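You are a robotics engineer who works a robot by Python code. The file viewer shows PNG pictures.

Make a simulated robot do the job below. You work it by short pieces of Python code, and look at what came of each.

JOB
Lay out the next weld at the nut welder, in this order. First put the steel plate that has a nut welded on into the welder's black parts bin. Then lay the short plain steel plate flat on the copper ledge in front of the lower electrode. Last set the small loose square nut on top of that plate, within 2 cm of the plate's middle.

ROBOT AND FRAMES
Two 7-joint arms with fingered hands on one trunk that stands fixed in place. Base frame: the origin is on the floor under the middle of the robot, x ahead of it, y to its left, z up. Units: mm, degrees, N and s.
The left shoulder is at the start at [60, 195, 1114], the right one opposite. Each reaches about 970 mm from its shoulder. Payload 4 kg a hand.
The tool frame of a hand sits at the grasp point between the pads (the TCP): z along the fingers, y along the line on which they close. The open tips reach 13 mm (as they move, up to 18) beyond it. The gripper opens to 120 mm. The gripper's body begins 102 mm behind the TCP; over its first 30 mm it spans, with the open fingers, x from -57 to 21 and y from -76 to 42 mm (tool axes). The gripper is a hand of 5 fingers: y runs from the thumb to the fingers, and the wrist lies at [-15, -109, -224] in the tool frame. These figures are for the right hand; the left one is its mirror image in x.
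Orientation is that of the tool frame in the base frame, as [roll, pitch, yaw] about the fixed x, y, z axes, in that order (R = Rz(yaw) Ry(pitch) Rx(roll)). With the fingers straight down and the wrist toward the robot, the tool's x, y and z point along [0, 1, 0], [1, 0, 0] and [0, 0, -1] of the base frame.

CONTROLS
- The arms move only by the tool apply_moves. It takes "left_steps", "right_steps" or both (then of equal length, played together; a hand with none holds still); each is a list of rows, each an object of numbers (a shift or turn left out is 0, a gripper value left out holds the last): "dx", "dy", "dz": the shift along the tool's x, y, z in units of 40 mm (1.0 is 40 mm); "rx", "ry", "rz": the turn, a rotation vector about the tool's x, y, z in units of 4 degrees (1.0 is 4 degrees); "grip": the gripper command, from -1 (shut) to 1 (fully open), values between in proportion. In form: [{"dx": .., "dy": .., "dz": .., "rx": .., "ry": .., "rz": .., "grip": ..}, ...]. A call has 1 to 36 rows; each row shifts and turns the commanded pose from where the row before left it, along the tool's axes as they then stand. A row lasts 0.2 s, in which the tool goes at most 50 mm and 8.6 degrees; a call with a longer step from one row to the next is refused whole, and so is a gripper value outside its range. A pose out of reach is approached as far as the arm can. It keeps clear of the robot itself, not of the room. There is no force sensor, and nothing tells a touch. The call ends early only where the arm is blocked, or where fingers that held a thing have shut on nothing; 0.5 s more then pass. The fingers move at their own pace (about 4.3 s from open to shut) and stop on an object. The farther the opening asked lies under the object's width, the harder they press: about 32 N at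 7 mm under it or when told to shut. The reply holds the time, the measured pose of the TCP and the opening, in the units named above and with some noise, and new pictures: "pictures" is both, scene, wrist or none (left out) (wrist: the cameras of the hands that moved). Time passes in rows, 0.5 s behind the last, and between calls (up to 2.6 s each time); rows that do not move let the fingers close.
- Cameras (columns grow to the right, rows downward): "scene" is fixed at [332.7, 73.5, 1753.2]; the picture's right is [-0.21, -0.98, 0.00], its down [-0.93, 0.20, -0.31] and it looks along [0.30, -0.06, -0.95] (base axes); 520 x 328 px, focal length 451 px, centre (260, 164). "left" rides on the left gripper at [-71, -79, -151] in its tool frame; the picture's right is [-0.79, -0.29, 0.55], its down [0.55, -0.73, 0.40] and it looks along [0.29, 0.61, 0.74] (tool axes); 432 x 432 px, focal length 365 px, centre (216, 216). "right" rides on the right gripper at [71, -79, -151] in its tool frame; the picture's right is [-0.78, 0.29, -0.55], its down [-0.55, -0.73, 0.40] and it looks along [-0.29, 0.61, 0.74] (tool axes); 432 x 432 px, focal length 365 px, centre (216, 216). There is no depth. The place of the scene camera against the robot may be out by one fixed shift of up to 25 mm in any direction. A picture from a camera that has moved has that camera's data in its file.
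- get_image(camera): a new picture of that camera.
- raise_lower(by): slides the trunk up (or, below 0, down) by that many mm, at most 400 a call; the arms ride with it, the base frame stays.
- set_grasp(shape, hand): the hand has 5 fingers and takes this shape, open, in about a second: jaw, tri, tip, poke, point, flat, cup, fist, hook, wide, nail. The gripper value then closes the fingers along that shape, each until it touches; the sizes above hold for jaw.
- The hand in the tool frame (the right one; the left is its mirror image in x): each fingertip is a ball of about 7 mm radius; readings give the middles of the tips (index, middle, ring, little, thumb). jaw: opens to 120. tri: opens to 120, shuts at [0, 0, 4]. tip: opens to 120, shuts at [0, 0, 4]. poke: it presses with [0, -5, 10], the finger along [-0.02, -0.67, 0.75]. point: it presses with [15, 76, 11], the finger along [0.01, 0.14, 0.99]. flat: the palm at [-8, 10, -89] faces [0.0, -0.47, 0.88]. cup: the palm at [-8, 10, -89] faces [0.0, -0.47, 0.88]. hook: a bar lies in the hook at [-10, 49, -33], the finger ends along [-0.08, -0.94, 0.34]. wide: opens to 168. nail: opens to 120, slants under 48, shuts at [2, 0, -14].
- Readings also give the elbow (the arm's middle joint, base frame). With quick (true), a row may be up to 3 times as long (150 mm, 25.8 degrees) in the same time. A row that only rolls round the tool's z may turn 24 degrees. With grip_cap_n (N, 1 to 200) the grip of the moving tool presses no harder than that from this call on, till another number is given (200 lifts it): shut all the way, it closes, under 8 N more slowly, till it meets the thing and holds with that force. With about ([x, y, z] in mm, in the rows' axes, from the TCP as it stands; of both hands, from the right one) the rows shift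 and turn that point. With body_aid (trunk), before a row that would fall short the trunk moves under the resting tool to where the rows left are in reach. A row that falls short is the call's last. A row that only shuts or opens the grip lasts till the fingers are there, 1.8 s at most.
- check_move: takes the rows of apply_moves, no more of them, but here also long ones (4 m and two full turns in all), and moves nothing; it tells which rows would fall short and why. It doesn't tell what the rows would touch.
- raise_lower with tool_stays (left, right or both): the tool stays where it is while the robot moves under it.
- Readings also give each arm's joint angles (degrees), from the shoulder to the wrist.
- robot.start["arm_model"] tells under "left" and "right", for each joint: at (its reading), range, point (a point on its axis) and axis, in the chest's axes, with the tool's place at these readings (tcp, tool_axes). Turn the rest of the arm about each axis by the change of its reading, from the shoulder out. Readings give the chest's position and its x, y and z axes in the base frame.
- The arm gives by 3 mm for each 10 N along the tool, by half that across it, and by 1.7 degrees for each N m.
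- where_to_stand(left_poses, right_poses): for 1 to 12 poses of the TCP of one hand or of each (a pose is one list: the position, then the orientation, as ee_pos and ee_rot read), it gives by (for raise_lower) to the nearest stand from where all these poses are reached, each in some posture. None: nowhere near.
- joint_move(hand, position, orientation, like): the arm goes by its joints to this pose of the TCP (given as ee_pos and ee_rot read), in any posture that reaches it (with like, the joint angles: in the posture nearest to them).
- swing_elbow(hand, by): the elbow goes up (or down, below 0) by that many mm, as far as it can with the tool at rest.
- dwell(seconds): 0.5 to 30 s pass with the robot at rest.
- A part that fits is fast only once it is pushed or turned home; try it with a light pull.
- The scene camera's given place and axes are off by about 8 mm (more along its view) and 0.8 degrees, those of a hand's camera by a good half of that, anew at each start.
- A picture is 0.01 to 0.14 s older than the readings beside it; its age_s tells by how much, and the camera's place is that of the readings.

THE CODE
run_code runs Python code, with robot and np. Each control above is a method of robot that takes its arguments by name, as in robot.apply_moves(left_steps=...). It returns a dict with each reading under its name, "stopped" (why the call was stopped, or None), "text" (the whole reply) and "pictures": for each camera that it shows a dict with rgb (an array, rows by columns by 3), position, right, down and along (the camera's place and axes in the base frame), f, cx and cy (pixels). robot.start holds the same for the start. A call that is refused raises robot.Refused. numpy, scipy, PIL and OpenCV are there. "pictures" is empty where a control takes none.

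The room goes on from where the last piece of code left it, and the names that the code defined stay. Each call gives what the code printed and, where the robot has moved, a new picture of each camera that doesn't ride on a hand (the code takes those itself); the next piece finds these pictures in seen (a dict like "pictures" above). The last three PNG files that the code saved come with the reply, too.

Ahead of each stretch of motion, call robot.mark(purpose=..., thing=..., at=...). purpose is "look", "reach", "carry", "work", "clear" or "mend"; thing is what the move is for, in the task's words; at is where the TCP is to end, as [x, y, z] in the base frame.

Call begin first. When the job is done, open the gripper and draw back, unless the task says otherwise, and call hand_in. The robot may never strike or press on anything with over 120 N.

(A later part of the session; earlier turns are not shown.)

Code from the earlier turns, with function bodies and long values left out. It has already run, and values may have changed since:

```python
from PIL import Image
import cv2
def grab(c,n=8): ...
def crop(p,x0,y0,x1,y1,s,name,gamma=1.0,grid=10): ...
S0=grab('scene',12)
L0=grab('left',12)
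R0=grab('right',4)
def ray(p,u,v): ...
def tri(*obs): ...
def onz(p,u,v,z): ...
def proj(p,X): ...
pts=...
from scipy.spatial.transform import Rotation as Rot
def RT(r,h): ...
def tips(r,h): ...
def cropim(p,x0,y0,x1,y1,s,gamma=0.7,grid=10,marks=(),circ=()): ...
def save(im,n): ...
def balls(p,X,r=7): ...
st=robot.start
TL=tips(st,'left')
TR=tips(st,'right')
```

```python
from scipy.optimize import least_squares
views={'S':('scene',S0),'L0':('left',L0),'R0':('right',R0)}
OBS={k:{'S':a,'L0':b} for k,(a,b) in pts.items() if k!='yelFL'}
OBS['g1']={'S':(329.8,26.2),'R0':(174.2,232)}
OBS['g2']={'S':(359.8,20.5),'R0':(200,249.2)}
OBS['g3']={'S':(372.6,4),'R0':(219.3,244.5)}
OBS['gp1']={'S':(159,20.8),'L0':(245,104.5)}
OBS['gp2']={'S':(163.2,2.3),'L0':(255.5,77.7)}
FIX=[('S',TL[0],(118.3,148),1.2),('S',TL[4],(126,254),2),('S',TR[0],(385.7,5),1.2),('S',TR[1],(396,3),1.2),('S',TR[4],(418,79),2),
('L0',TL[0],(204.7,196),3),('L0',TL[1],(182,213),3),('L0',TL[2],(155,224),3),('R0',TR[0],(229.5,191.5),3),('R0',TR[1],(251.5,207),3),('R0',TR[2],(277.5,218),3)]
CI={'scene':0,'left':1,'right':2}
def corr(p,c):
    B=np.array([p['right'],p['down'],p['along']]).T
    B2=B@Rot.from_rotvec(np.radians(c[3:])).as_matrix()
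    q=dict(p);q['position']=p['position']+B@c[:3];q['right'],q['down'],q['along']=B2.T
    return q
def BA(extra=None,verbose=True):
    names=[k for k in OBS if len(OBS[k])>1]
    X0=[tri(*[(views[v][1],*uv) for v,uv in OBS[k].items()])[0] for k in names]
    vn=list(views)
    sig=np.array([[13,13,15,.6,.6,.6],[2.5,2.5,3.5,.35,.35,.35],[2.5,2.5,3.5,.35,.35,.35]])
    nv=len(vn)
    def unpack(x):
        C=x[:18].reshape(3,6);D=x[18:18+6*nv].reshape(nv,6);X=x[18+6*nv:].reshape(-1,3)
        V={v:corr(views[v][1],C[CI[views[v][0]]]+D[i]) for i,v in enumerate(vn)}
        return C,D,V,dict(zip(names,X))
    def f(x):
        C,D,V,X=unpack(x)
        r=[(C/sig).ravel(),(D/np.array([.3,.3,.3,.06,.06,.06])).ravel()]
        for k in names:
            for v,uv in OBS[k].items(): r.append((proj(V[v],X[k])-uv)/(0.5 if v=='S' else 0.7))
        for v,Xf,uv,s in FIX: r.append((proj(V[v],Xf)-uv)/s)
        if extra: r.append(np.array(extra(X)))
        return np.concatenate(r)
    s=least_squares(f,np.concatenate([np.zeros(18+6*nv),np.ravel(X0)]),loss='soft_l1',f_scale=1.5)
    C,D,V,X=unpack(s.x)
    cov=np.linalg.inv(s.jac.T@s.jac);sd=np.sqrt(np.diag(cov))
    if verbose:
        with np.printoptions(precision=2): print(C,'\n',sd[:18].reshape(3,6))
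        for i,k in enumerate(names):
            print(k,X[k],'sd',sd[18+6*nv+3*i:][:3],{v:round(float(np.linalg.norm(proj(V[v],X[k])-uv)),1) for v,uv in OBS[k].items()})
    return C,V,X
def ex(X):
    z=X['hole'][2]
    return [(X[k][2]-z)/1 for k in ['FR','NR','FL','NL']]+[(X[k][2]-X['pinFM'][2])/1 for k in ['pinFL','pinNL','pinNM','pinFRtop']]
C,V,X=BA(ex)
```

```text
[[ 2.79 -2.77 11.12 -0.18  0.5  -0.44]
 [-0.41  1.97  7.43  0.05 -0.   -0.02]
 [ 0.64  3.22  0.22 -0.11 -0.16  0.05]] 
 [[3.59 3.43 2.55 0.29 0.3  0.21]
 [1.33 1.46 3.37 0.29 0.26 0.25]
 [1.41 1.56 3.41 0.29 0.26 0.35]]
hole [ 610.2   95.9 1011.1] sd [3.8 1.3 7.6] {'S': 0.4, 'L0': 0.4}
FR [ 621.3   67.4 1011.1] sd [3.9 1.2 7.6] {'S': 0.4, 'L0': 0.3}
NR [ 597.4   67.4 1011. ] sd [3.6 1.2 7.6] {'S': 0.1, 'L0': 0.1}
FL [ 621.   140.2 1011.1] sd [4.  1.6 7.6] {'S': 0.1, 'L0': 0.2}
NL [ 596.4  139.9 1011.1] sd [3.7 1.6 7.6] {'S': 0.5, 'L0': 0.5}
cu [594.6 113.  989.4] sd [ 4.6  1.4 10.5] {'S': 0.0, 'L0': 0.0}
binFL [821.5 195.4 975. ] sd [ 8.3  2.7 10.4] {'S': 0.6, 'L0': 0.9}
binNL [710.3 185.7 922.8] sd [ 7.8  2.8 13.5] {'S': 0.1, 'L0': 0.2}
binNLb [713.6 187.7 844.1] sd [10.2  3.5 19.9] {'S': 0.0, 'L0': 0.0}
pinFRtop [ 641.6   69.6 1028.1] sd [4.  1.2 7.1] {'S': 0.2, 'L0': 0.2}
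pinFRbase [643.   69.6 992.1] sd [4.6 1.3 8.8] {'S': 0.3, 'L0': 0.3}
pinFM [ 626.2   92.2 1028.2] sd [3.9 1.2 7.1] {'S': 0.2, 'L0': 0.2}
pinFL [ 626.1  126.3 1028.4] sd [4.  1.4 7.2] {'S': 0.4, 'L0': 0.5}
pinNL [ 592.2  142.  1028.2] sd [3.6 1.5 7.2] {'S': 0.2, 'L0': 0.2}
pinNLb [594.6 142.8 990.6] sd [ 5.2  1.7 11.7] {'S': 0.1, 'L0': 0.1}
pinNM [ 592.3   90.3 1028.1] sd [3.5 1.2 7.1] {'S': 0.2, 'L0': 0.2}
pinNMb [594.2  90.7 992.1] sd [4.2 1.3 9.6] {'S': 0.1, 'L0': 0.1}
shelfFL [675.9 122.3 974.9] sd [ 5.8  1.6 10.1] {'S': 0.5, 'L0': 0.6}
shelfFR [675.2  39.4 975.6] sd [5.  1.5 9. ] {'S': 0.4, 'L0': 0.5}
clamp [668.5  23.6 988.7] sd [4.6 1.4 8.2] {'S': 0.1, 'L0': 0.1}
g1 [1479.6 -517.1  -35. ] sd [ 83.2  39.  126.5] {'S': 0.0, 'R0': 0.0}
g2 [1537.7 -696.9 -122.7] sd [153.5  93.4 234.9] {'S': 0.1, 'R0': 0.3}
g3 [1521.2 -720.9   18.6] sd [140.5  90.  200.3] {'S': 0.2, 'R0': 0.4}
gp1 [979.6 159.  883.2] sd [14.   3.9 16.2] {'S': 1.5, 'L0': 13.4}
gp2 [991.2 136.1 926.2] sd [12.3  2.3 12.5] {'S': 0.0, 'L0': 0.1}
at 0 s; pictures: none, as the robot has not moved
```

```python
OBS.pop('gp1')
def ex(X):
    z=X['hole'][2]
    return [(X[k][2]-z)/1 for k in ['FR','NR','FL','NL']]+[(X[k][2]-X['pinFM'][2])/1 for k in ['pinFL','pinNL','pinNM','pinFRtop']]+[(X['g1'][2]-40)/30,(X['g2'][2]-X['g1'][2])/3]
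C,V,X=BA(ex)
Sc=V['S']
for z in (950,970,990):
    print(z)
    for k,uv in {'wFL':(259.5,147),'wNL':(261.3,159.8),'wNR':(300.8,152),'wFR':(298.5,139.8),'wnut':(284.4,147.3),'nut':(313,147.2),'ledgeNL':(250,176),'ledgeNR':(335,158),'blkNLb':(264.5,144),'scrL':(257.5,148.7),'scrR':(314.3,141.3),'scrM':(289,154)}.items():
        print('  ',k,onz(Sc,*uv,z))
for k,uv in {'blkNLtop':(264.3,135.8),'blkNRtop':(308.7,127.5),'blkFLtop':(257.3,104.7),'elbase':(285.6,119),'eltop':(288.8,99),'pintip':(289,92.5),'upbot':(292.5,75),'uptop':(300,20),'upblkL':(279,20),'upblkR':(350,8),'estop':(299,223),'btnL':(205,244),'btnR':(390,203)}.items():
    print(k,[onz(Sc,*uv,z)[:2] for z in (850,900,950,1000,1050,1100,1150,1200,1250,1300)])
```

```text
[[ 0.8  -2.94 11.4  -0.21  0.66 -0.4 ]
 [-0.13  1.72  6.69  0.01 -0.04 -0.1 ]
 [ 0.62  3.39  0.18 -0.05 -0.16  0.03]] 
 [[3.33 3.39 2.54 0.29 0.27 0.21]
 [1.32 1.45 3.27 0.29 0.25 0.25]
 [1.4  1.51 3.4  0.26 0.25 0.34]]
hole [ 609.7   95.7 1012.2] sd [3.7 1.2 7.4] {'S': 0.4, 'L0': 0.4}
FR [ 620.8   67.2 1012.2] sd [3.8 1.2 7.4] {'S': 0.4, 'L0': 0.4}
NR [ 596.9   67.2 1012.1] sd [3.5 1.2 7.4] {'S': 0.1, 'L0': 0.1}
FL [ 620.4  139.9 1012.2] sd [3.9 1.5 7.5] {'S': 0.1, 'L0': 0.1}
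NL [ 595.9  139.6 1012.1] sd [3.6 1.6 7.5] {'S': 0.6, 'L0': 0.6}
cu [594.2 112.7 990.4] sd [ 4.5  1.4 10.4] {'S': 0.0, 'L0': 0.0}
binFL [820.8 195.1 975.6] sd [ 8.   2.5 10. ] {'S': 0.4, 'L0': 0.5}
binNL [710.1 185.3 923. ] sd [ 7.6  2.6 13.2] {'S': 0.0, 'L0': 0.0}
binNLb [713.6 187.3 843.9] sd [10.   3.3 19.6] {'S': 0.2, 'L0': 0.2}
pinFRtop [ 641.    69.4 1029.2] sd [3.9 1.1 7. ] {'S': 0.2, 'L0': 0.2}
pinFRbase [642.5  69.4 993.2] sd [4.5 1.3 8.6] {'S': 0.2, 'L0': 0.2}
pinFM [ 625.6   92.  1029.3] sd [3.8 1.2 6.9] {'S': 0.2, 'L0': 0.2}
pinFL [ 625.5  126.  1029.5] sd [3.9 1.3 7. ] {'S': 0.4, 'L0': 0.4}
pinNL [ 591.7  141.7 1029.2] sd [3.5 1.5 7. ] {'S': 0.2, 'L0': 0.2}
pinNLb [594.4 142.5 991. ] sd [ 5.1  1.7 11.6] {'S': 0.1, 'L0': 0.1}
pinNM [ 591.8   90.1 1029.2] sd [3.4 1.1 7. ] {'S': 0.2, 'L0': 0.2}
pinNMb [593.7  90.5 993.4] sd [4.1 1.3 9.5] {'S': 0.2, 'L0': 0.2}
shelfFL [675.4 122.  975.7] sd [ 5.7  1.5 10. ] {'S': 0.6, 'L0': 0.7}
shelfFR [674.7  39.2 976.5] sd [4.8 1.4 8.8] {'S': 0.3, 'L0': 0.4}
clamp [668.   23.5 989.8] sd [4.4 1.4 8.1] {'S': 0.0, 'L0': 0.0}
g1 [1432.2 -497.1   37.1] sd [20.6 10.9 29. ] {'S': 0.1, 'R0': 0.2}
g2 [1433.3 -635.4   37. ] sd [20.7 13.3 29.2] {'S': 0.1, 'R0': 0.3}
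g3 [1442.7 -672.9  130.3] sd [ 72.8  47.4 103.7] {'S': 0.0, 'R0': 0.1}
gp2 [990.  135.7 927.1] sd [12.   2.2 12.2] {'S': 0.3, 'L0': 0.4}
950
   wFL [617.9   2.9 950. ]
   wNL [592.5   4.8 950. ]
   wNR [592.7 -70.6 950. ]
   wFR [617.2 -72.  950. ]
   wnut [607.9 -42.6 950. ]
   nut [597.3 -95.2 950. ]
   ledgeNL [566.1  31.6 950. ]
   ledgeNR [ 568.3 -130.2  950. ]
   blkNLb [621.9  -7.5 950. ]
   scrL [615.4   7.3 950. ]
   scrR [ 608.3 -100.5  950. ]
   scrM [593.3 -48.1 950. ]
970
   wFL [610.9   4.6 970. ]
   wNL [586.1   6.5 970. ]
   wNR [586.3 -67.  970. ]
   wFR [610.2 -68.4 970. ]
   wnut [601.1 -39.8 970. ]
   nut [590.8 -91.  970. ]
   ledgeNL [560.4  32.6 970. ]
   ledgeNR [ 562.5 -125.2  970. ]
   blkNLb [614.7  -5.5 970. ]
   scrL [608.4   8.9 970. ]
   scrR [601.5 -96.1 970. ]
   scrM [586.8 -45.1 970. ]
990
   wFL [603.8   6.4 990. ]
   wNL [579.7   8.2 990. ]
   wNR [579.9 -63.4 990. ]
   wFR [603.2 -64.8 990. ]
   wnut [594.4 -36.9 990. ]
   nut [584.3 -86.8 990. ]
   ledgeNL [554.7  33.6 990. ]
   ledgeNR [ 556.7 -120.1  990. ]
   blkNLb [607.6  -3.5 990. ]
   scrL [601.4  10.5 990. ]
   scrR [594.7 -91.8 990. ]
   scrM [580.4 -42.1 990. ]
blkNLtop [array([675.8, -20.9]), array([656.9, -15.8]), array([638.1, -10.6]), array([619.2,  -5.4]), array([600.3,  -0.3]), array([581.5,   4.9]), array([562.6,  10.1]), array([543.7,  15.2]), array([524.8,  20.4]), array([506. ,  25.6])]
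blkNRtop [array([ 675.3, -118. ]), array([ 656.4, -107.4]), array([637.6, -96.8]), array([618.8, -86.2]), array([599.9, -75.6]), array([581.1, -65. ]), array([562.2, -54.4]), array([543.4, -43.8]), array([524.6, -33.2]), array([505.7, -22.6])]
blkFLtop [array([749.7, -21.2]), array([726.7, -16. ]), array([703.7, -10.8]), array([680.6,  -5.6]), array([657.6,  -0.4]), array([634.6,   4.7]), array([611.6,   9.9]), array([588.6,  15.1]), array([565.6,  20.3]), array([542.6,  25.5])]
elbase [array([704.5, -73.9]), array([684. , -65.8]), array([663.5, -57.7]), array([643. , -49.5]), array([622.6, -41.4]), array([602.1, -33.3]), array([581.6, -25.1]), array([561.1, -17. ]), array([540.7,  -8.9]), array([520.2,  -0.7])]
eltop [array([749.2, -91.4]), array([726.3, -82.3]), array([703.3, -73.1]), array([680.3, -64. ]), array([657.3, -54.9]), array([634.3, -45.8]), array([611.4, -36.7]), array([588.4, -27.6]), array([565.4, -18.5]), array([542.4,  -9.4])]
pintip [array([764.5, -95.3]), array([740.6, -86. ]), array([716.8, -76.7]), array([693. , -67.3]), array([669.1, -58. ]), array([645.3, -48.7]), array([621.5, -39.3]), array([597.6, -30. ]), array([573.8, -20.7]), array([550. , -11.3])]
upbot [array([ 804.9, -112.7]), array([ 778.8, -102.4]), array([752.7, -92.1]), array([726.6, -81.8]), array([700.5, -71.5]), array([674.4, -61.2]), array([648.3, -50.9]), array([622.2, -40.6]), array([596.1, -30.2]), array([570. , -19.9])]
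uptop [array([ 940.8, -162.4]), array([ 907.1, -149.3]), array([ 873.4, -136.2]), array([ 839.7, -123.1]), array([ 806., -110.]), array([772.3, -96.9]), array([738.6, -83.8]), array([704.9, -70.8]), array([671.2, -57.7]), array([637.5, -44.6])]
upblkL [array([ 950.4, -114.5]), array([ 916.2, -104.1]), array([882. , -93.7]), array([847.7, -83.3]), array([813.5, -72.9]), array([779.2, -62.5]), array([745. , -52.1]), array([710.8, -41.7]), array([676.5, -31.3]), array([642.3, -20.9])]
upblkR [array([ 949.7, -285.3]), array([ 915.5, -265.3]), array([ 881.3, -245.4]), array([ 847.1, -225.4]), array([ 812.9, -205.4]), array([ 778.7, -185.5]), array([ 744.5, -165.5]), array([ 710.3, -145.5]), array([ 676.1, -125.6]), array([ 641.9, -105.6])]
estop [array([479.1, -49.9]), array([471.2, -43.1]), array([463.4, -36.3]), array([455.5, -29.5]), array([447.7, -22.7]), array([439.8, -15.9]), array([431.9,  -9.1]), array([424.1,  -2.4]), array([416.2,   4.4]), array([408.4,  11.2])]
btnL [array([476.3, 141. ]), array([468.6, 137.1]), array([460.9, 133.2]), array([453.2, 129.3]), array([445.5, 125.4]), array([437.8, 121.5]), array([430.1, 117.6]), array([422.4, 113.7]), array([414.7, 109.8]), array([407. , 105.9])]
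btnR [array([ 481.2, -240.8]), array([ 473.2, -223.3]), array([ 465.3, -205.8]), array([ 457.3, -188.3]), array([ 449.3, -170.9]), array([ 441.3, -153.4]), array([ 433.4, -135.9]), array([ 425.4, -118.5]), array([ 417.4, -101. ]), array([409.4, -83.5])]
at 0 s; pictures: none, as the robot has not moved
```

```python
print(tri((V['S'],177.5,229.3),(V['L0'],385.5,346)))
save(np.hstack([cropim(S0,165,205,245,285,8),cropim(L0,352,310,432,390,8)]),'a.png')
def Rof(yaw,tilt,lean=0):
    # yaw 0: tool y -> -y base ; tilt about the pinch axis (fingers point forward), lean about tool x
    return Rot.from_euler('z',yaw,degrees=True).as_matrix()@Rot.from_euler('y',-tilt,degrees=True).as_matrix()@np.diag([1.,-1,-1])@Rot.from_euler('x',lean,degrees=True).as_matrix()
def eul(R): return Rot.from_matrix(R).as_euler('xyz',degrees=True)
print(Rof(0,40))
def rows_to(R0,t0,R1,t1,n,g0=None,g1=None):
    rv=Rot.from_matrix(R0.T@R1).as_rotvec();rows=[];R=R0.copy()
    for i in range(n):
        d=R.T@((np.array(t1)-t0)/n)/40;w=np.degrees(rv)/n/4
        row=dict(dx=d[0],dy=d[1],dz=d[2],rx=w[0],ry=w[1],rz=w[2])
        if g1 is not None: row['grip']=g1
        rows.append({k:float(v) for k,v in row.items()});R=R@Rot.from_rotvec(rv/n).as_matrix()
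    return rows
RL,tL=RT(st,'left')
for yaw,tilt,p in [(0,40,[600,-40,978]),(0,30,[608,104,1012]),(0,0,[765,140,900]),(90,0,[765,140,900])]:
    r=robot.check_move(left_steps=rows_to(RL,tL,Rof(yaw,tilt),p,16))
    print(yaw,tilt,p,r['text'])
    print(robot.where_to_stand(left_poses=[list(p)+list(eul(Rof(yaw,tilt)))])['text'])
```

```text
(array([540. , 204.5, 733.7]), [0.9, 0.9])
[[ 0.8  0.   0.6]
 [ 0.  -1.   0. ]
 [ 0.6  0.  -0.8]]
0 40 [600, -40, 978] every row is in reach
left fingertips at the last pose, as now bent (base frame): [[599.0, -106.0, 972.0], [612.0, -106.0, 983.0], [622.0, -107.0, 997.0], [621.0, -108.0, 1021.0], [601.0, 28.0, 978.0]]
by: 0.0
0 30 [608, 104, 1012] every row is in reach
left fingertips at the last pose, as now bent (base frame): [[605.0, 38.0, 1006.0], [620.0, 38.0, 1014.0], [632.0, 37.0, 1027.0], [636.0, 36.0, 1050.0], [609.0, 172.0, 1012.0]]
by: 0.0
0 0 [765, 140, 900] every row is in reach
left fingertips at the last pose, as now bent (base frame): [[759.0, 74.0, 896.0], [776.0, 74.0, 896.0], [793.0, 73.0, 901.0], [808.0, 72.0, 919.0], [765.0, 208.0, 899.0]]
by: None
90 0 [765, 140, 900] every row is in reach
left fingertips at the last pose, as now bent (base frame): [[832.0, 135.0, 897.0], [832.0, 152.0, 897.0], [833.0, 169.0, 902.0], [834.0, 184.0, 920.0], [698.0, 141.0, 899.0]]
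by: 0.0
at 0 s; pictures: scene, a.png
```

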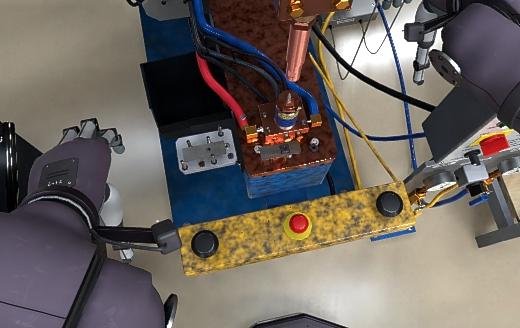

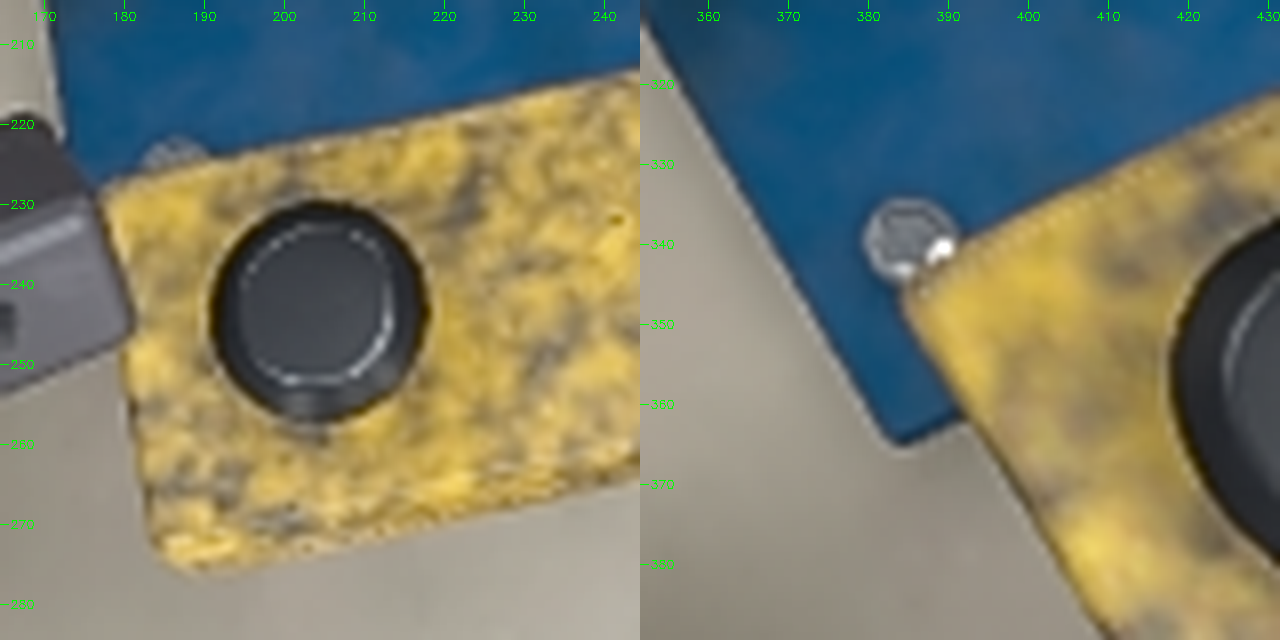

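```python
robot.mark(purpose='reach',thing='steel plate with the nut welded on',at=[600,-40,982])
r=robot.set_grasp(shape='tip',hand='left');print(r['text'])
last=r
S1=grab('scene',6);L1=grab('left',6)
T=tips(r,'left')
save(cropim(L1,0,0,432,432,2,grid=20,circ=balls(corr(L1,C[1]),T)),'a.png')
save(cropim(S1,0,90,200,290,5,circ=balls(corr(S1,C[0]),T)),'b.png')
```

```text
time_s: 0.9
left_ee_pos: [497.1, 206.4, 1209.2]
left_ee_rot: [-179.8, 0.1, 90.0]
left_opening: 119.9
left_shape: tip
left_fingertips: [[0.4, 67.5, 5.3], [7.7, -7.2, -52.2], [23.5, -10.2, -60.2], [38.2, -11.6, -67.2], [-0.7, -67.1, 1.4]]
left_joint angles: [-10.1, -10.1, 11.3, 119.5, -38.3, 46.3, 36.2]
left_elbow: [30.8, 313.7, 1445.4]
right_ee_pos: [667.5, -224.2, 1161.9]
right_ee_rot: [-179.9, 0.0, 90.0]
right_opening: 119.8
right_shape: jaw
right_fingertips: [[5.7, 67.4, 5.3], [-10.6, 67.5, 4.6], [-28.1, 67.9, 0.6], [-43.3, 68.9, -16.9], [-0.1, -66.3, 1.2]]
right_joint angles: [-3.5, 16.9, 9.9, 94.6, -41.9, 41.1, 30.9]
right_elbow: [198.4, -295.0, 1426.3]
trunk travel left (down, up): [-536.0, 54.0]
chest position: [1.7, -0.8, 1113.9]
chest axes: [[1.0, 0.0, -0.0014], [0.0, 1.0, 0.0], [0.0014, 0.0, 1.0]]
at 1 s; pictures: scene, a.png, b.png
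```

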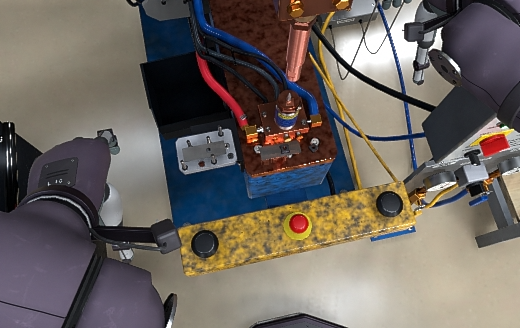

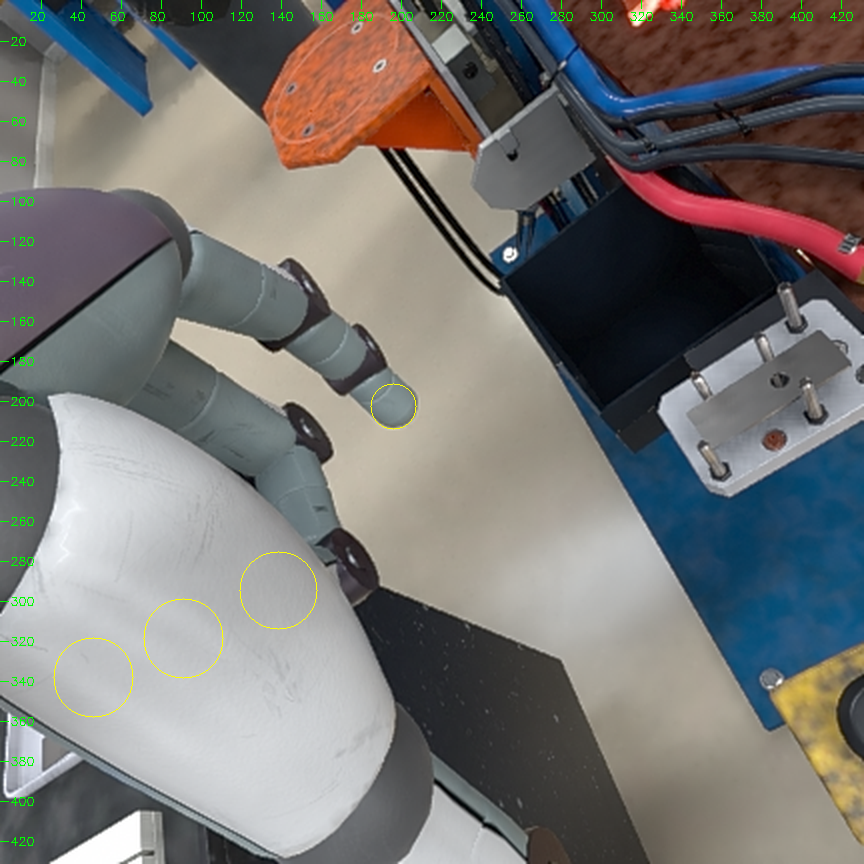

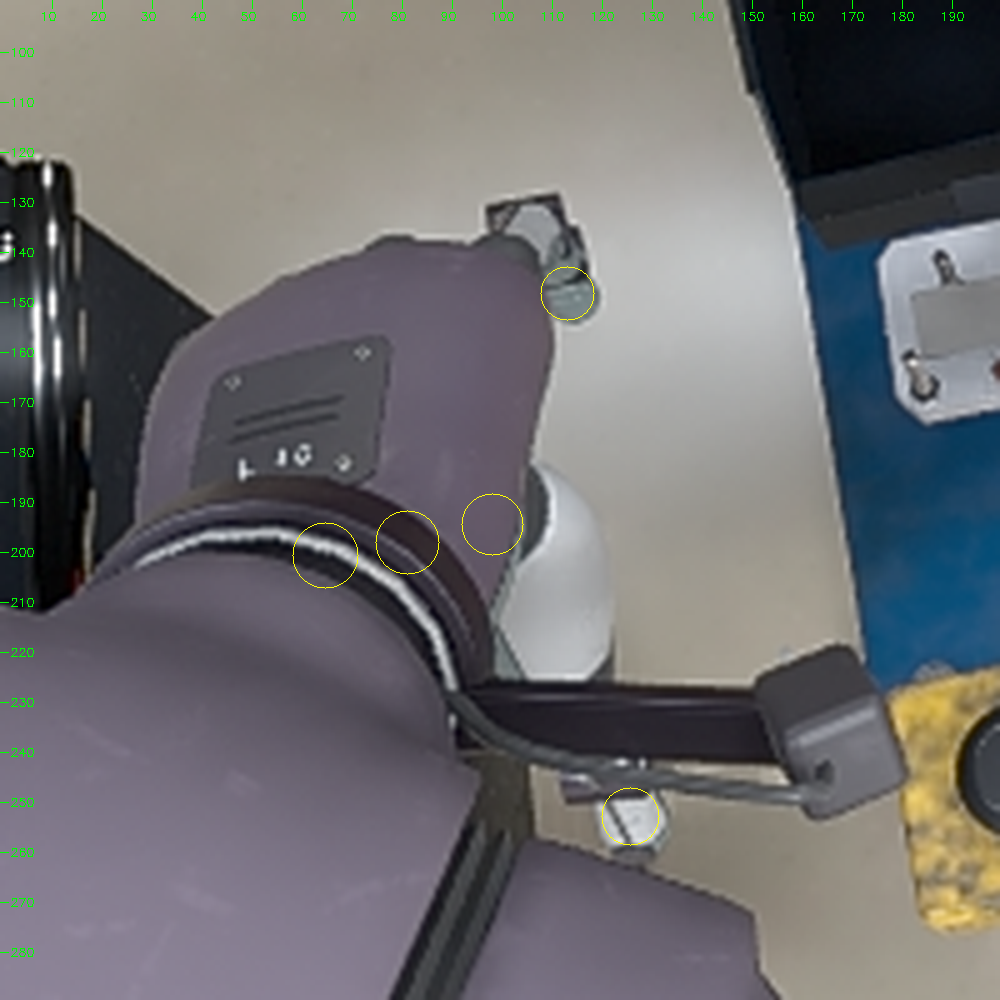

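```python
from scipy.spatial.transform import Slerp
RL,tL=RT(last,'left')
Lc=corr(L1,C[1])
camT=dict(position=RL.T@(Lc['position']-tL),right=RL.T@Lc['right'],down=RL.T@Lc['down'],along=RL.T@Lc['along'],f=Lc['f'],cx=216,cy=216)
print(camT)
def onx(p,u,v,x):
    o,d=ray(p,u,v);return o+d*(x-o[0])/d[0]
print('mid PIP',onx(camT,146,224,10),'DIP',onx(camT,168,283,9),'idx PIP',onx(camT,146,152,-5),'idx MCP',onx(camT,70,125,-9))
def camat(R,t):
    q=dict(camT);q['position']=R@camT['position']+t
    for k in ('right','down','along'):q[k]=R@camT[k]
    return q
R1=Rof(0,35);t1=np.array([600,-40,982])-R1[:,2]*100
print(t1)
sl=Slerp([0,1],Rot.from_matrix([RL,R1]))
K=np.array([[600,-40,975],[591,-91,972],[608,104,1012],[765,130,900],[645,-47,1100],[645,-47,1200]])
for s in (.3,.4,.5,.6,.7,.8,1):
    c=camat(sl(s).as_matrix(),tL+(t1-tL)*s);print(s,c['position'],proj(c,K).round().tolist())
```

```text
{'position': array([ -67.5,  -74.7, -144.3]), 'right': array([-0.8, -0.3,  0.5]), 'down': array([ 0.5, -0.7,  0.4]), 'along': array([0.3, 0.6, 0.7]), 'f': 365.4, 'cx': 216, 'cy': 216}
mid PIP [ 10.   37.1 -35.1] DIP [  9.    5.3 -30.4] idx PIP [ -5.   70.  -42.8] idx MCP [ -9.   39.5 -92.3]
[ 542.6  -40.  1063.9]
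0.3 [ 391.4   90.7 1288. ] [[408.0, 144.0], [447.0, 100.0], [301.0, 257.0], [261.0, 248.0], [306.0, 52.0], [224.0, -44.0]]
0.4 [ 384.9   79.4 1265.8] [[375.0, 161.0], [406.0, 113.0], [284.0, 289.0], [252.0, 284.0], [258.0, 86.0], [160.0, 8.0]]
0.5 [ 381.    70.  1243.7] [[348.0, 182.0], [371.0, 132.0], [274.0, 327.0], [249.0, 324.0], [218.0, 124.0], [107.0, 62.0]]
0.6 [ 379.7   62.  1222.1] [[328.0, 207.0], [342.0, 154.0], [272.0, 371.0], [253.0, 368.0], [186.0, 166.0], [63.0, 120.0]]
0.7 [ 381.5   54.9 1201.1] [[314.0, 235.0], [320.0, 179.0], [278.0, 424.0], [265.0, 417.0], [160.0, 212.0], [24.0, 181.0]]
0.8 [ 386.2   48.4 1180.9] [[306.0, 265.0], [305.0, 206.0], [295.0, 488.0], [287.0, 474.0], [140.0, 262.0], [-12.0, 248.0]]
1 [ 404.6   34.7 1143.4] [[314.0, 333.0], [292.0, 264.0], [392.0, 684.0], [381.0, 623.0], [115.0, 382.0], [-88.0, 419.0]]
at 1 s; pictures: none, as the robot has not moved
```

```python
def G(o): return float(np.clip(o/60-1,-1,1))
def go(R1,t1,n,opening=None,h='left',**kw):
    global last
    R0,t0=RT(last,h)
    r=robot.apply_moves(**{h+'_steps':rows_to(R0,t0,R1,t1,n,g1=None if opening is None else G(opening))},**kw)
    last=r;rep(r,h);return r
def rep(r,h='left'):
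    print(r['time_s'],'stopped',r['stopped'],r[h+'_ee_pos'],r[h+'_ee_rot'],'open',r[h+'_opening'],'\n tips',tips(r,h)[[0,4]].round(1).tolist(),'tool',np.array(r[h+'_fingertips'])[[0,4]].tolist(),'\n q',r[h+'_joint angles'],'elbow',r[h+'_elbow'],'chest',r['chest position'])
robot.mark(purpose='reach',thing='steel plate with the nut welded on',at=[600,-40,982])
go(sl(.5).as_matrix(),tL+(t1-tL)*.5,7,opening=30)
L2=grab('left',6);r2=last
save(cropim(L2,0,0,432,432,3,grid=20,gamma=.8,circ=balls(corr(L2,C[1]),tips(last,'left')[[0,4]])),'a.png')
```

```text
3.1 stopped None [519.1, 84.6, 1137.4] [172.4, -17.3, 47.3] open 30.0 
 tips [[535.2, 69.6, 1136.3], [504.8, 100.7, 1131.1]] tool [[-0.4, 21.7, 3.9], [0.2, -22.1, 3.8]] 
 q [-13.5, -3.3, 13.8, 133.4, -53.3, 16.7, 17.2] elbow [75.6, 303.1, 1450.5] chest [1.8, -1.0, 1113.9]
at 3 s; pictures: scene, a.png
```

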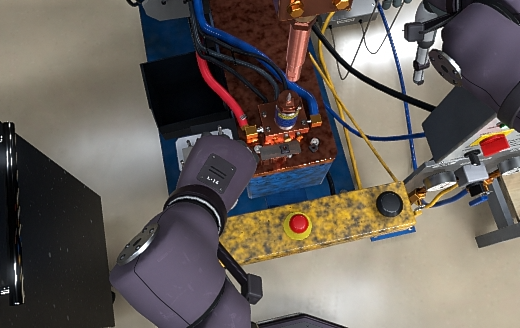

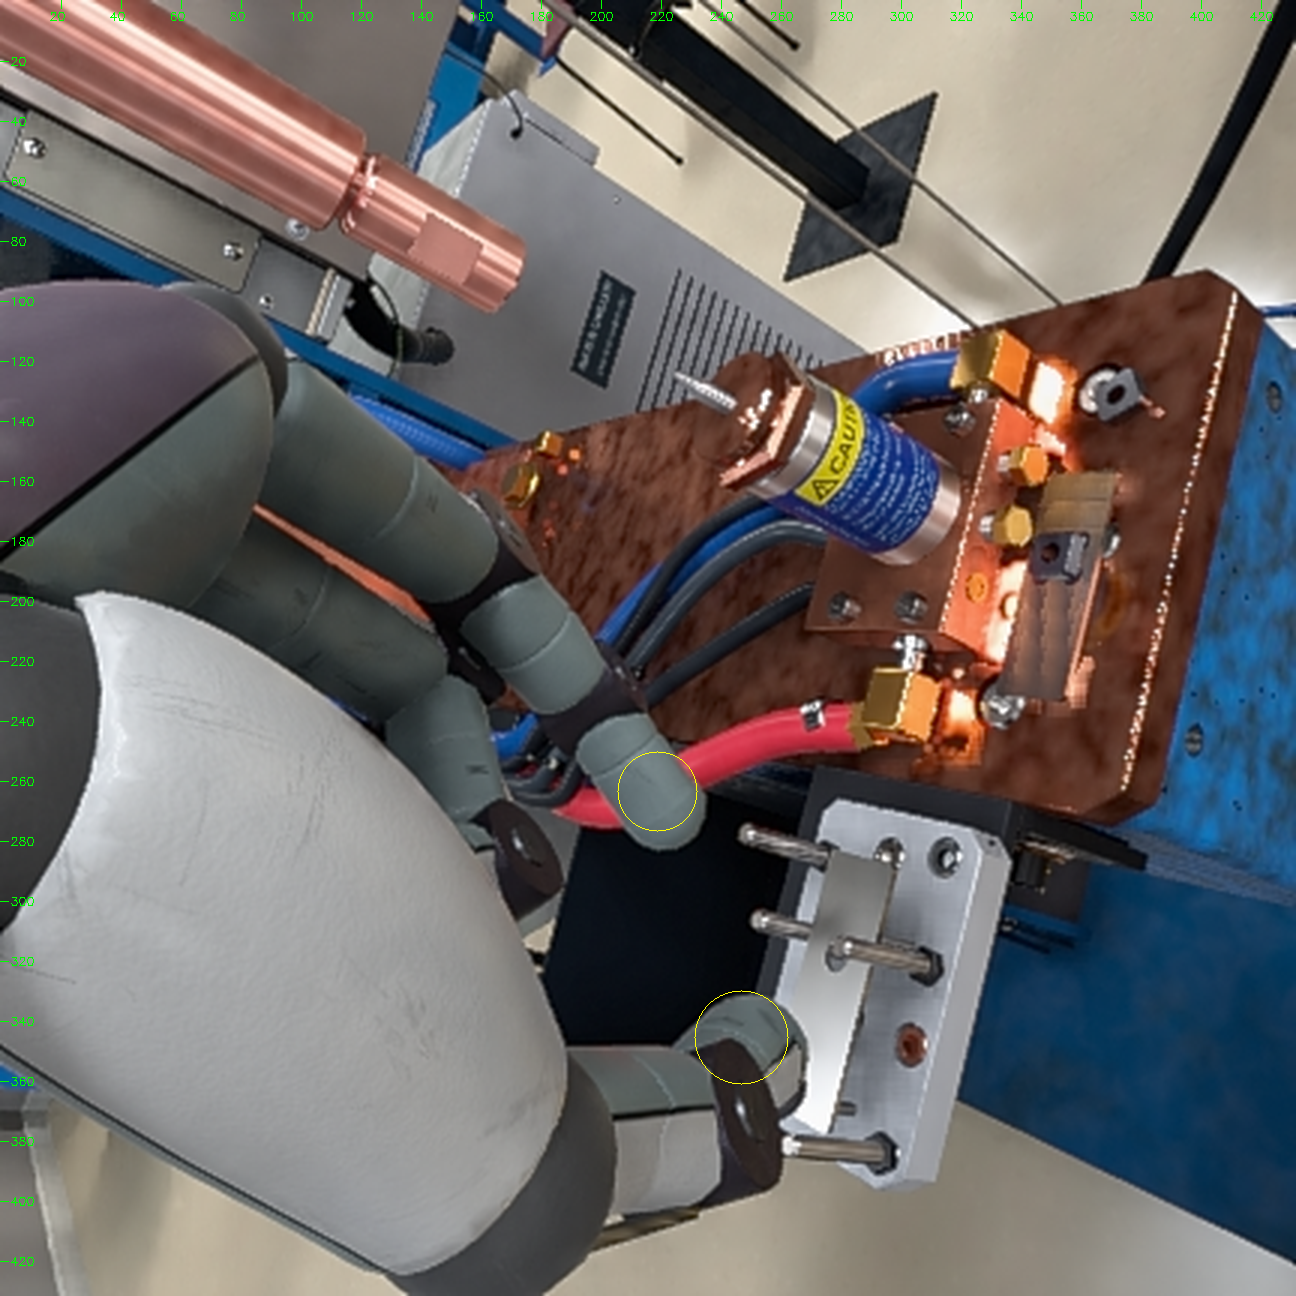

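```python
save(cropim(L2,295,85,432,255,7,gamma=.75),'a.png')
save(cropim(L2,230,225,390,400,7,gamma=.9),'b.png')
save(cropim(L2,140,60,340,230,6,gamma=.8),'c.png')
```

```text
at 3 s; pictures: a.png, b.png, c.png
```

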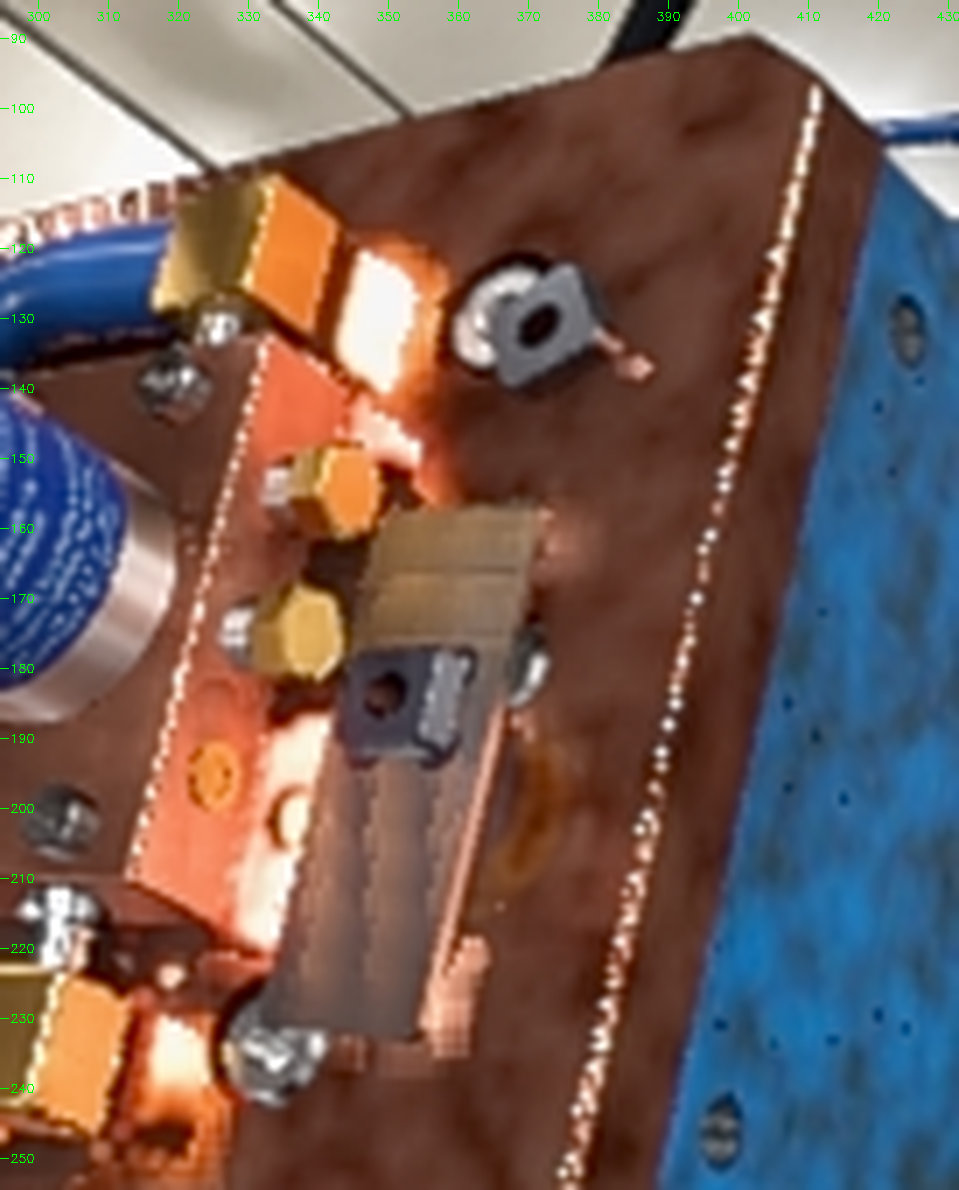

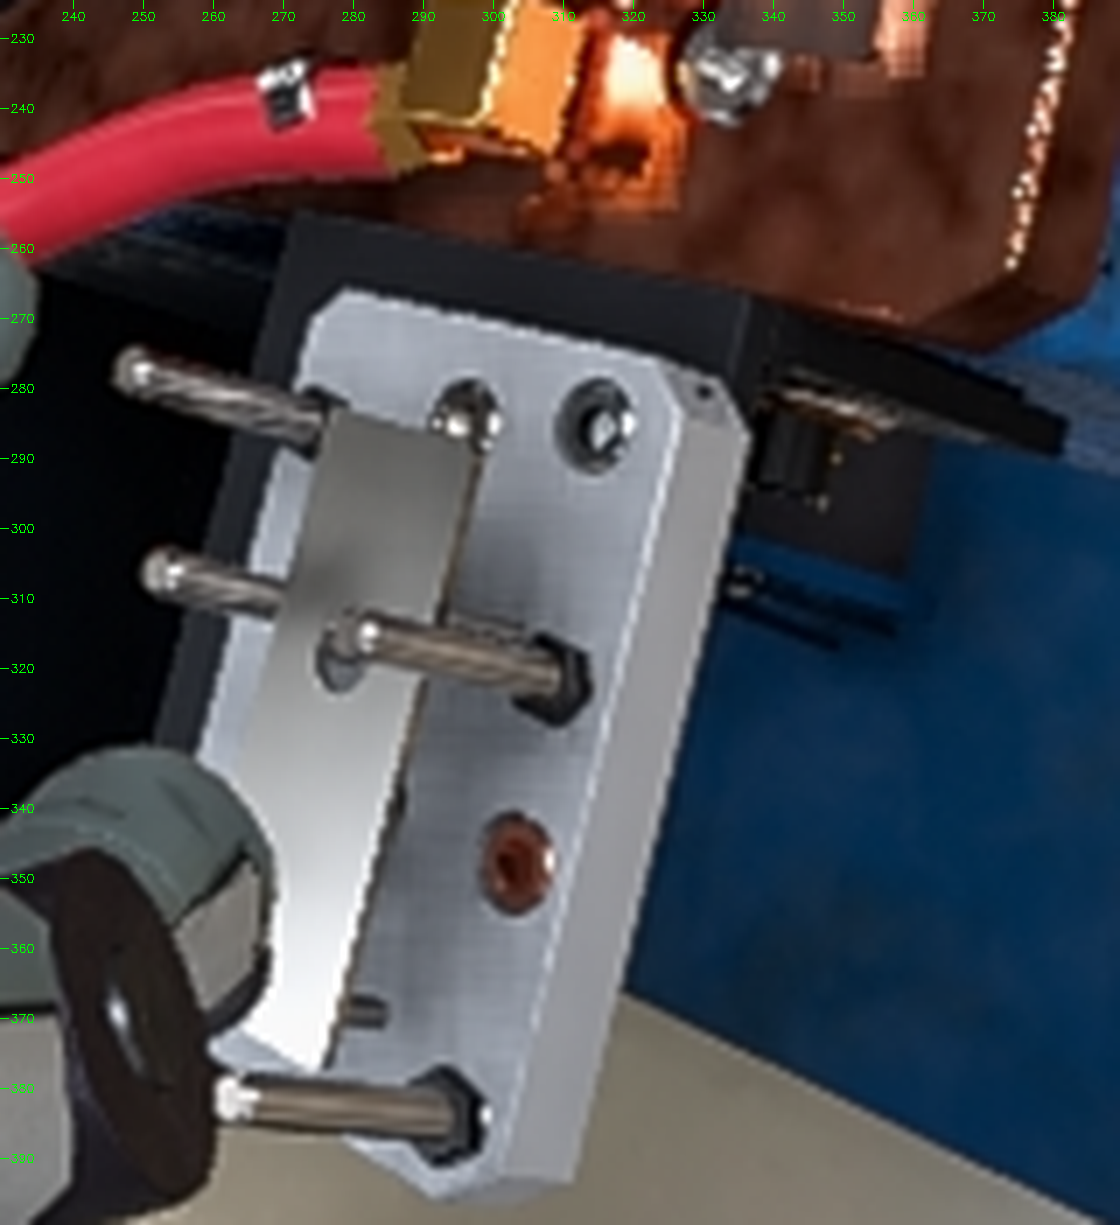

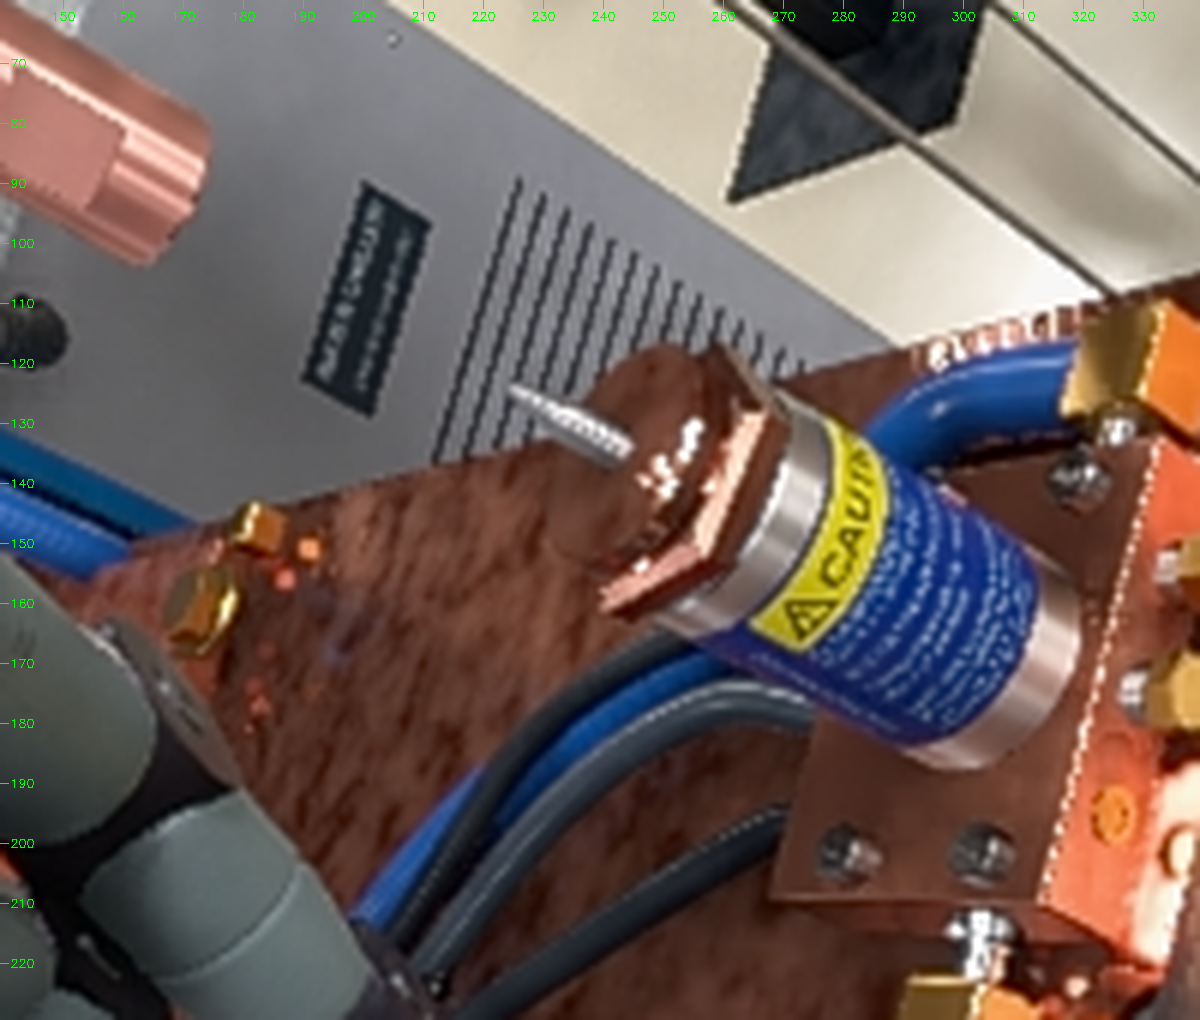

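```python
views['L2']=('left',L2)
for k,uv in {'hole':(279,317.3),'FR':(276.5,282.7),'NR':(297.3,287.2),'NL':(275.5,377.5),'cu':(303.3,347.8),'pinFRtop':(248.3,277.2),'pinFM':(252.3,305.8),'pinNL':(262,381.5),'pinNLb':(293.7,383.8),'pinNM':(280.5,315),'pinNMb':(308,321.3),'shelfFR':(271.8,254.7),'clamp':(270.2,237.7)}.items(): OBS[k]['L2']=uv
for k,(a,b) in {'wFL':((259.5,147),(330.7,231)),'wNL':((261.3,159.8),(354,233)),'wNR':((300.8,152),(371,156.7)),'wFR':((298.5,139.8),(349.5,157.5)),'wnut':((284.4,147.0),(349.5,183.7)),'nut':((313,147.2),(371.6,130.8)),
 'scrL':((257.5,148.7),(334,234.5)),'scrR':((314.3,141.3),(366.3,129.5)),'blkNL':((264.3,135.8),(313,210)),'blkNR':((308.7,127.5),(332.7,133)),'blkFL':((257.3,104.7),(268,209.2)),'pintip':((289,92.3),(224,124)),
 'bs1':((263.8,113.8),(280.8,201.8)),'bs2':((267.3,128.7),(303.3,201.8)),'bs3':((303.3,121.8),(319.3,139.7)),'brR':((321.7,121),(333.5,109.7)),'brR2':((311.3,123),(329,126.5)),'brL':((246,135),(298.5,242.3)),'brL2':((257.3,133),(303.5,223.3)),
 'ledgeNL':((250.5,175),(374,263)),'ledgeNR':((334.5,157.7),(411.3,96))}.items(): OBS[k]={'S':a,'L2':b}
OBS['ch1']={'R0':(219.3,97.5),'L2':(226,89)}
OBS['ch2']={'R0':(232.3,65.3),'L2':(205,66)}
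def ex(X):
    z=X['hole'][2]
    return [(X[k][2]-z)/1 for k in ['FR','NR','FL','NL']]+[(X[k][2]-X['pinFM'][2])/1 for k in ['pinFL','pinNL','pinNM','pinFRtop']]+[(X['g1'][2]-40)/30,(X['g2'][2]-X['g1'][2])/3,(X['ledgeNL'][2]-X['ledgeNR'][2])/.3,(X['blkNL'][2]-X['blkNR'][2])/.3,(X['blkNL'][2]-X['blkFL'][2])/.3]
C,V,X=BA(ex)
```

```text
[[ 2.77 -2.13 10.02 -0.07  0.28 -0.24]
 [-0.37  2.73  6.37  0.23 -0.69 -0.27]
 [ 7.6   3.63 75.82 -0.09 -0.66  0.07]] 
 [[ 3.53  3.66  2.64  0.29  0.28  0.18]
 [ 1.57  1.49  2.32  0.28  0.3   0.19]
 [ 2.45  1.42 21.69  0.24  0.35  0.35]]
hole [ 611.    98.1 1014.1] sd [1.9 1.  3.4] {'S': 0.6, 'L0': 0.1, 'L2': 0.8}
FR [ 622.5   70.2 1014.7] sd [2.  1.  3.5] {'S': 0.7, 'L0': 0.3, 'L2': 0.8}
NR [ 598.6   69.7 1014.1] sd [1.9 1.  3.4] {'S': 0.3, 'L0': 0.5, 'L2': 0.9}
FL [ 622.   142.7 1014.2] sd [2.  1.1 3.5] {'S': 0.1, 'L0': 0.2}
NL [ 597.2  142.7 1014.1] sd [1.9 1.1 3.4] {'S': 0.6, 'L0': 0.9, 'L2': 0.4}
cu [595.6 115.7 992.7] sd [2.1 1.1 3.9] {'S': 0.1, 'L0': 0.3, 'L2': 0.1}
binFL [822.  198.3 979.8] sd [5.5 2.  7.1] {'S': 0.2, 'L0': 0.3}
binNL [711.  188.5 927.8] sd [5.5 1.9 9.7] {'S': 0.0, 'L0': 0.0}
binNLb [713.4 190.5 852.2] sd [ 7.4  2.4 14.7] {'S': 0.2, 'L0': 0.2}
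pinFRtop [ 642.1   72.5 1032. ] sd [2.  1.  3.3] {'S': 0.4, 'L0': 0.2, 'L2': 0.3}
pinFRbase [643.6  72.6 996.3] sd [3.1 1.2 5.7] {'S': 0.1, 'L0': 0.1}
pinFM [ 626.6   95.  1032. ] sd [1.9 1.  3.2] {'S': 0.2, 'L0': 0.3, 'L2': 0.3}
pinFL [ 626.6  128.8 1032.1] sd [2.  1.1 3.4] {'S': 0.3, 'L0': 0.4}
pinNL [ 592.5  144.8 1032.1] sd [1.8 1.1 3.3] {'S': 0.5, 'L0': 0.5, 'L2': 0.9}
pinNLb [595.9 145.6 993. ] sd [2.1 1.1 3.9] {'S': 0.1, 'L0': 0.5, 'L2': 0.3}
pinNM [ 592.6   93.2 1031.5] sd [1.8 1.  3.3] {'S': 0.5, 'L0': 0.4, 'L2': 0.9}
pinNMb [595.1  93.5 995.7] sd [2.  1.  3.8] {'S': 0.1, 'L0': 0.2, 'L2': 0.2}
shelfFL [676.3 125.1 979.6] sd [4.  1.4 7. ] {'S': 0.7, 'L0': 0.8}
shelfFR [674.2  43.1 983.2] sd [2.7 1.2 4.4] {'S': 0.2, 'L0': 0.6, 'L2': 0.4}
clamp [666.7  27.8 997.8] sd [2.5 1.3 4.2] {'S': 0.5, 'L0': 0.9, 'L2': 0.5}
g1 [1465.5 -505.6   -6.6] sd [32.8 17.1 48.2] {'S': 0.6, 'R0': 1.0}
g2 [1466.3 -645.3   -6.7] sd [32.8 21.1 48.3] {'S': 0.2, 'R0': 0.5}
g3 [1488.5 -692.    69.4] sd [ 92.   59.2 131.1] {'S': 0.2, 'R0': 0.4}
gp2 [989.8 139.3 933.4] sd [8.4 2.2 8.9] {'S': 0.6, 'L0': 1.0}
wFL [610.2   9.4 978.3] sd [2.4 1.3 4.5] {'S': 0.6, 'L2': 0.5}
wNL [585.4   9.8 977.8] sd [2.3 1.3 4.4] {'S': 0.2, 'L2': 0.2}
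wNR [585.  -61.7 980.3] sd [2.2 1.7 4.3] {'S': 0.4, 'L2': 0.3}
wFR [608.6 -63.3 980.1] sd [2.3 1.7 4.4] {'S': 0.2, 'L2': 0.2}
wnut [599.2 -35.2 982.4] sd [2.3 1.5 4.3] {'S': 0.0, 'L2': 0.0}
nut [587.5 -85.  985.1] sd [2.1 1.8 4.2] {'S': 0.0, 'L2': 0.0}
scrL [608.6  12.1 974.8] sd [2.5 1.3 4.5] {'S': 0.1, 'L2': 0.1}
scrR [600.4 -92.1 976.9] sd [2.2 1.9 4.4] {'S': 0.3, 'L2': 0.3}
blkNL [621.9  -4.1 996. ] sd [2.1 1.3 3.9] {'S': 0.7, 'L2': 0.6}
blkNR [622.2 -83.7 996. ] sd [2.1 1.7 3.9] {'S': 0.4, 'L2': 0.4}
blkFL [685.   -3.4 996.1] sd [2.4 1.3 3.9] {'S': 0.2, 'L2': 0.3}
pintip [ 647.1  -47.  1099.9] sd [2.1 1.3 3.1] {'S': 0.2, 'L2': 0.2}
bs1 [ 662.1  -10.4 1001.6] sd [2.6 1.4 4.2] {'S': 0.1, 'L2': 0.1}
bs2 [633.4 -11.2 999.2] sd [2.4 1.3 4.1] {'S': 0.2, 'L2': 0.2}
bs3 [633.3 -76.3 999.9] sd [2.4 1.7 4.2] {'S': 0.2, 'L2': 0.2}
brR [ 629.8 -110.3  995.4] sd [2.3 1.9 4.2] {'S': 0.1, 'L2': 0.1}
brR2 [629.2 -91.2 996.2] sd [2.3 1.8 4.2] {'S': 0.2, 'L2': 0.2}
brL [631.7  27.8 993.2] sd [2.5 1.2 4.2] {'S': 0.4, 'L2': 0.4}
brL2 [631.5   8.2 993.3] sd [2.5 1.3 4.2] {'S': 0.2, 'L2': 0.2}
ledgeNL [562.4  32.8 974.2] sd [1.9 1.2 4. ] {'S': 1.0, 'L2': 0.6}
ledgeNR [ 564.1 -119.7  974.2] sd [1.9 2.  4. ] {'S': 0.5, 'L2': 0.4}
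ch1 [ 989.  -229.2 1002.1] sd [ 9.1  6.6 10.2] {'R0': 0.8, 'L2': 34.8}
ch2 [ 930.5 -211.9 1079.3] sd [7.3 6.6 9.6] {'R0': 0.6, 'L2': 39.5}
at 3 s; pictures: none, as the robot has not moved
```

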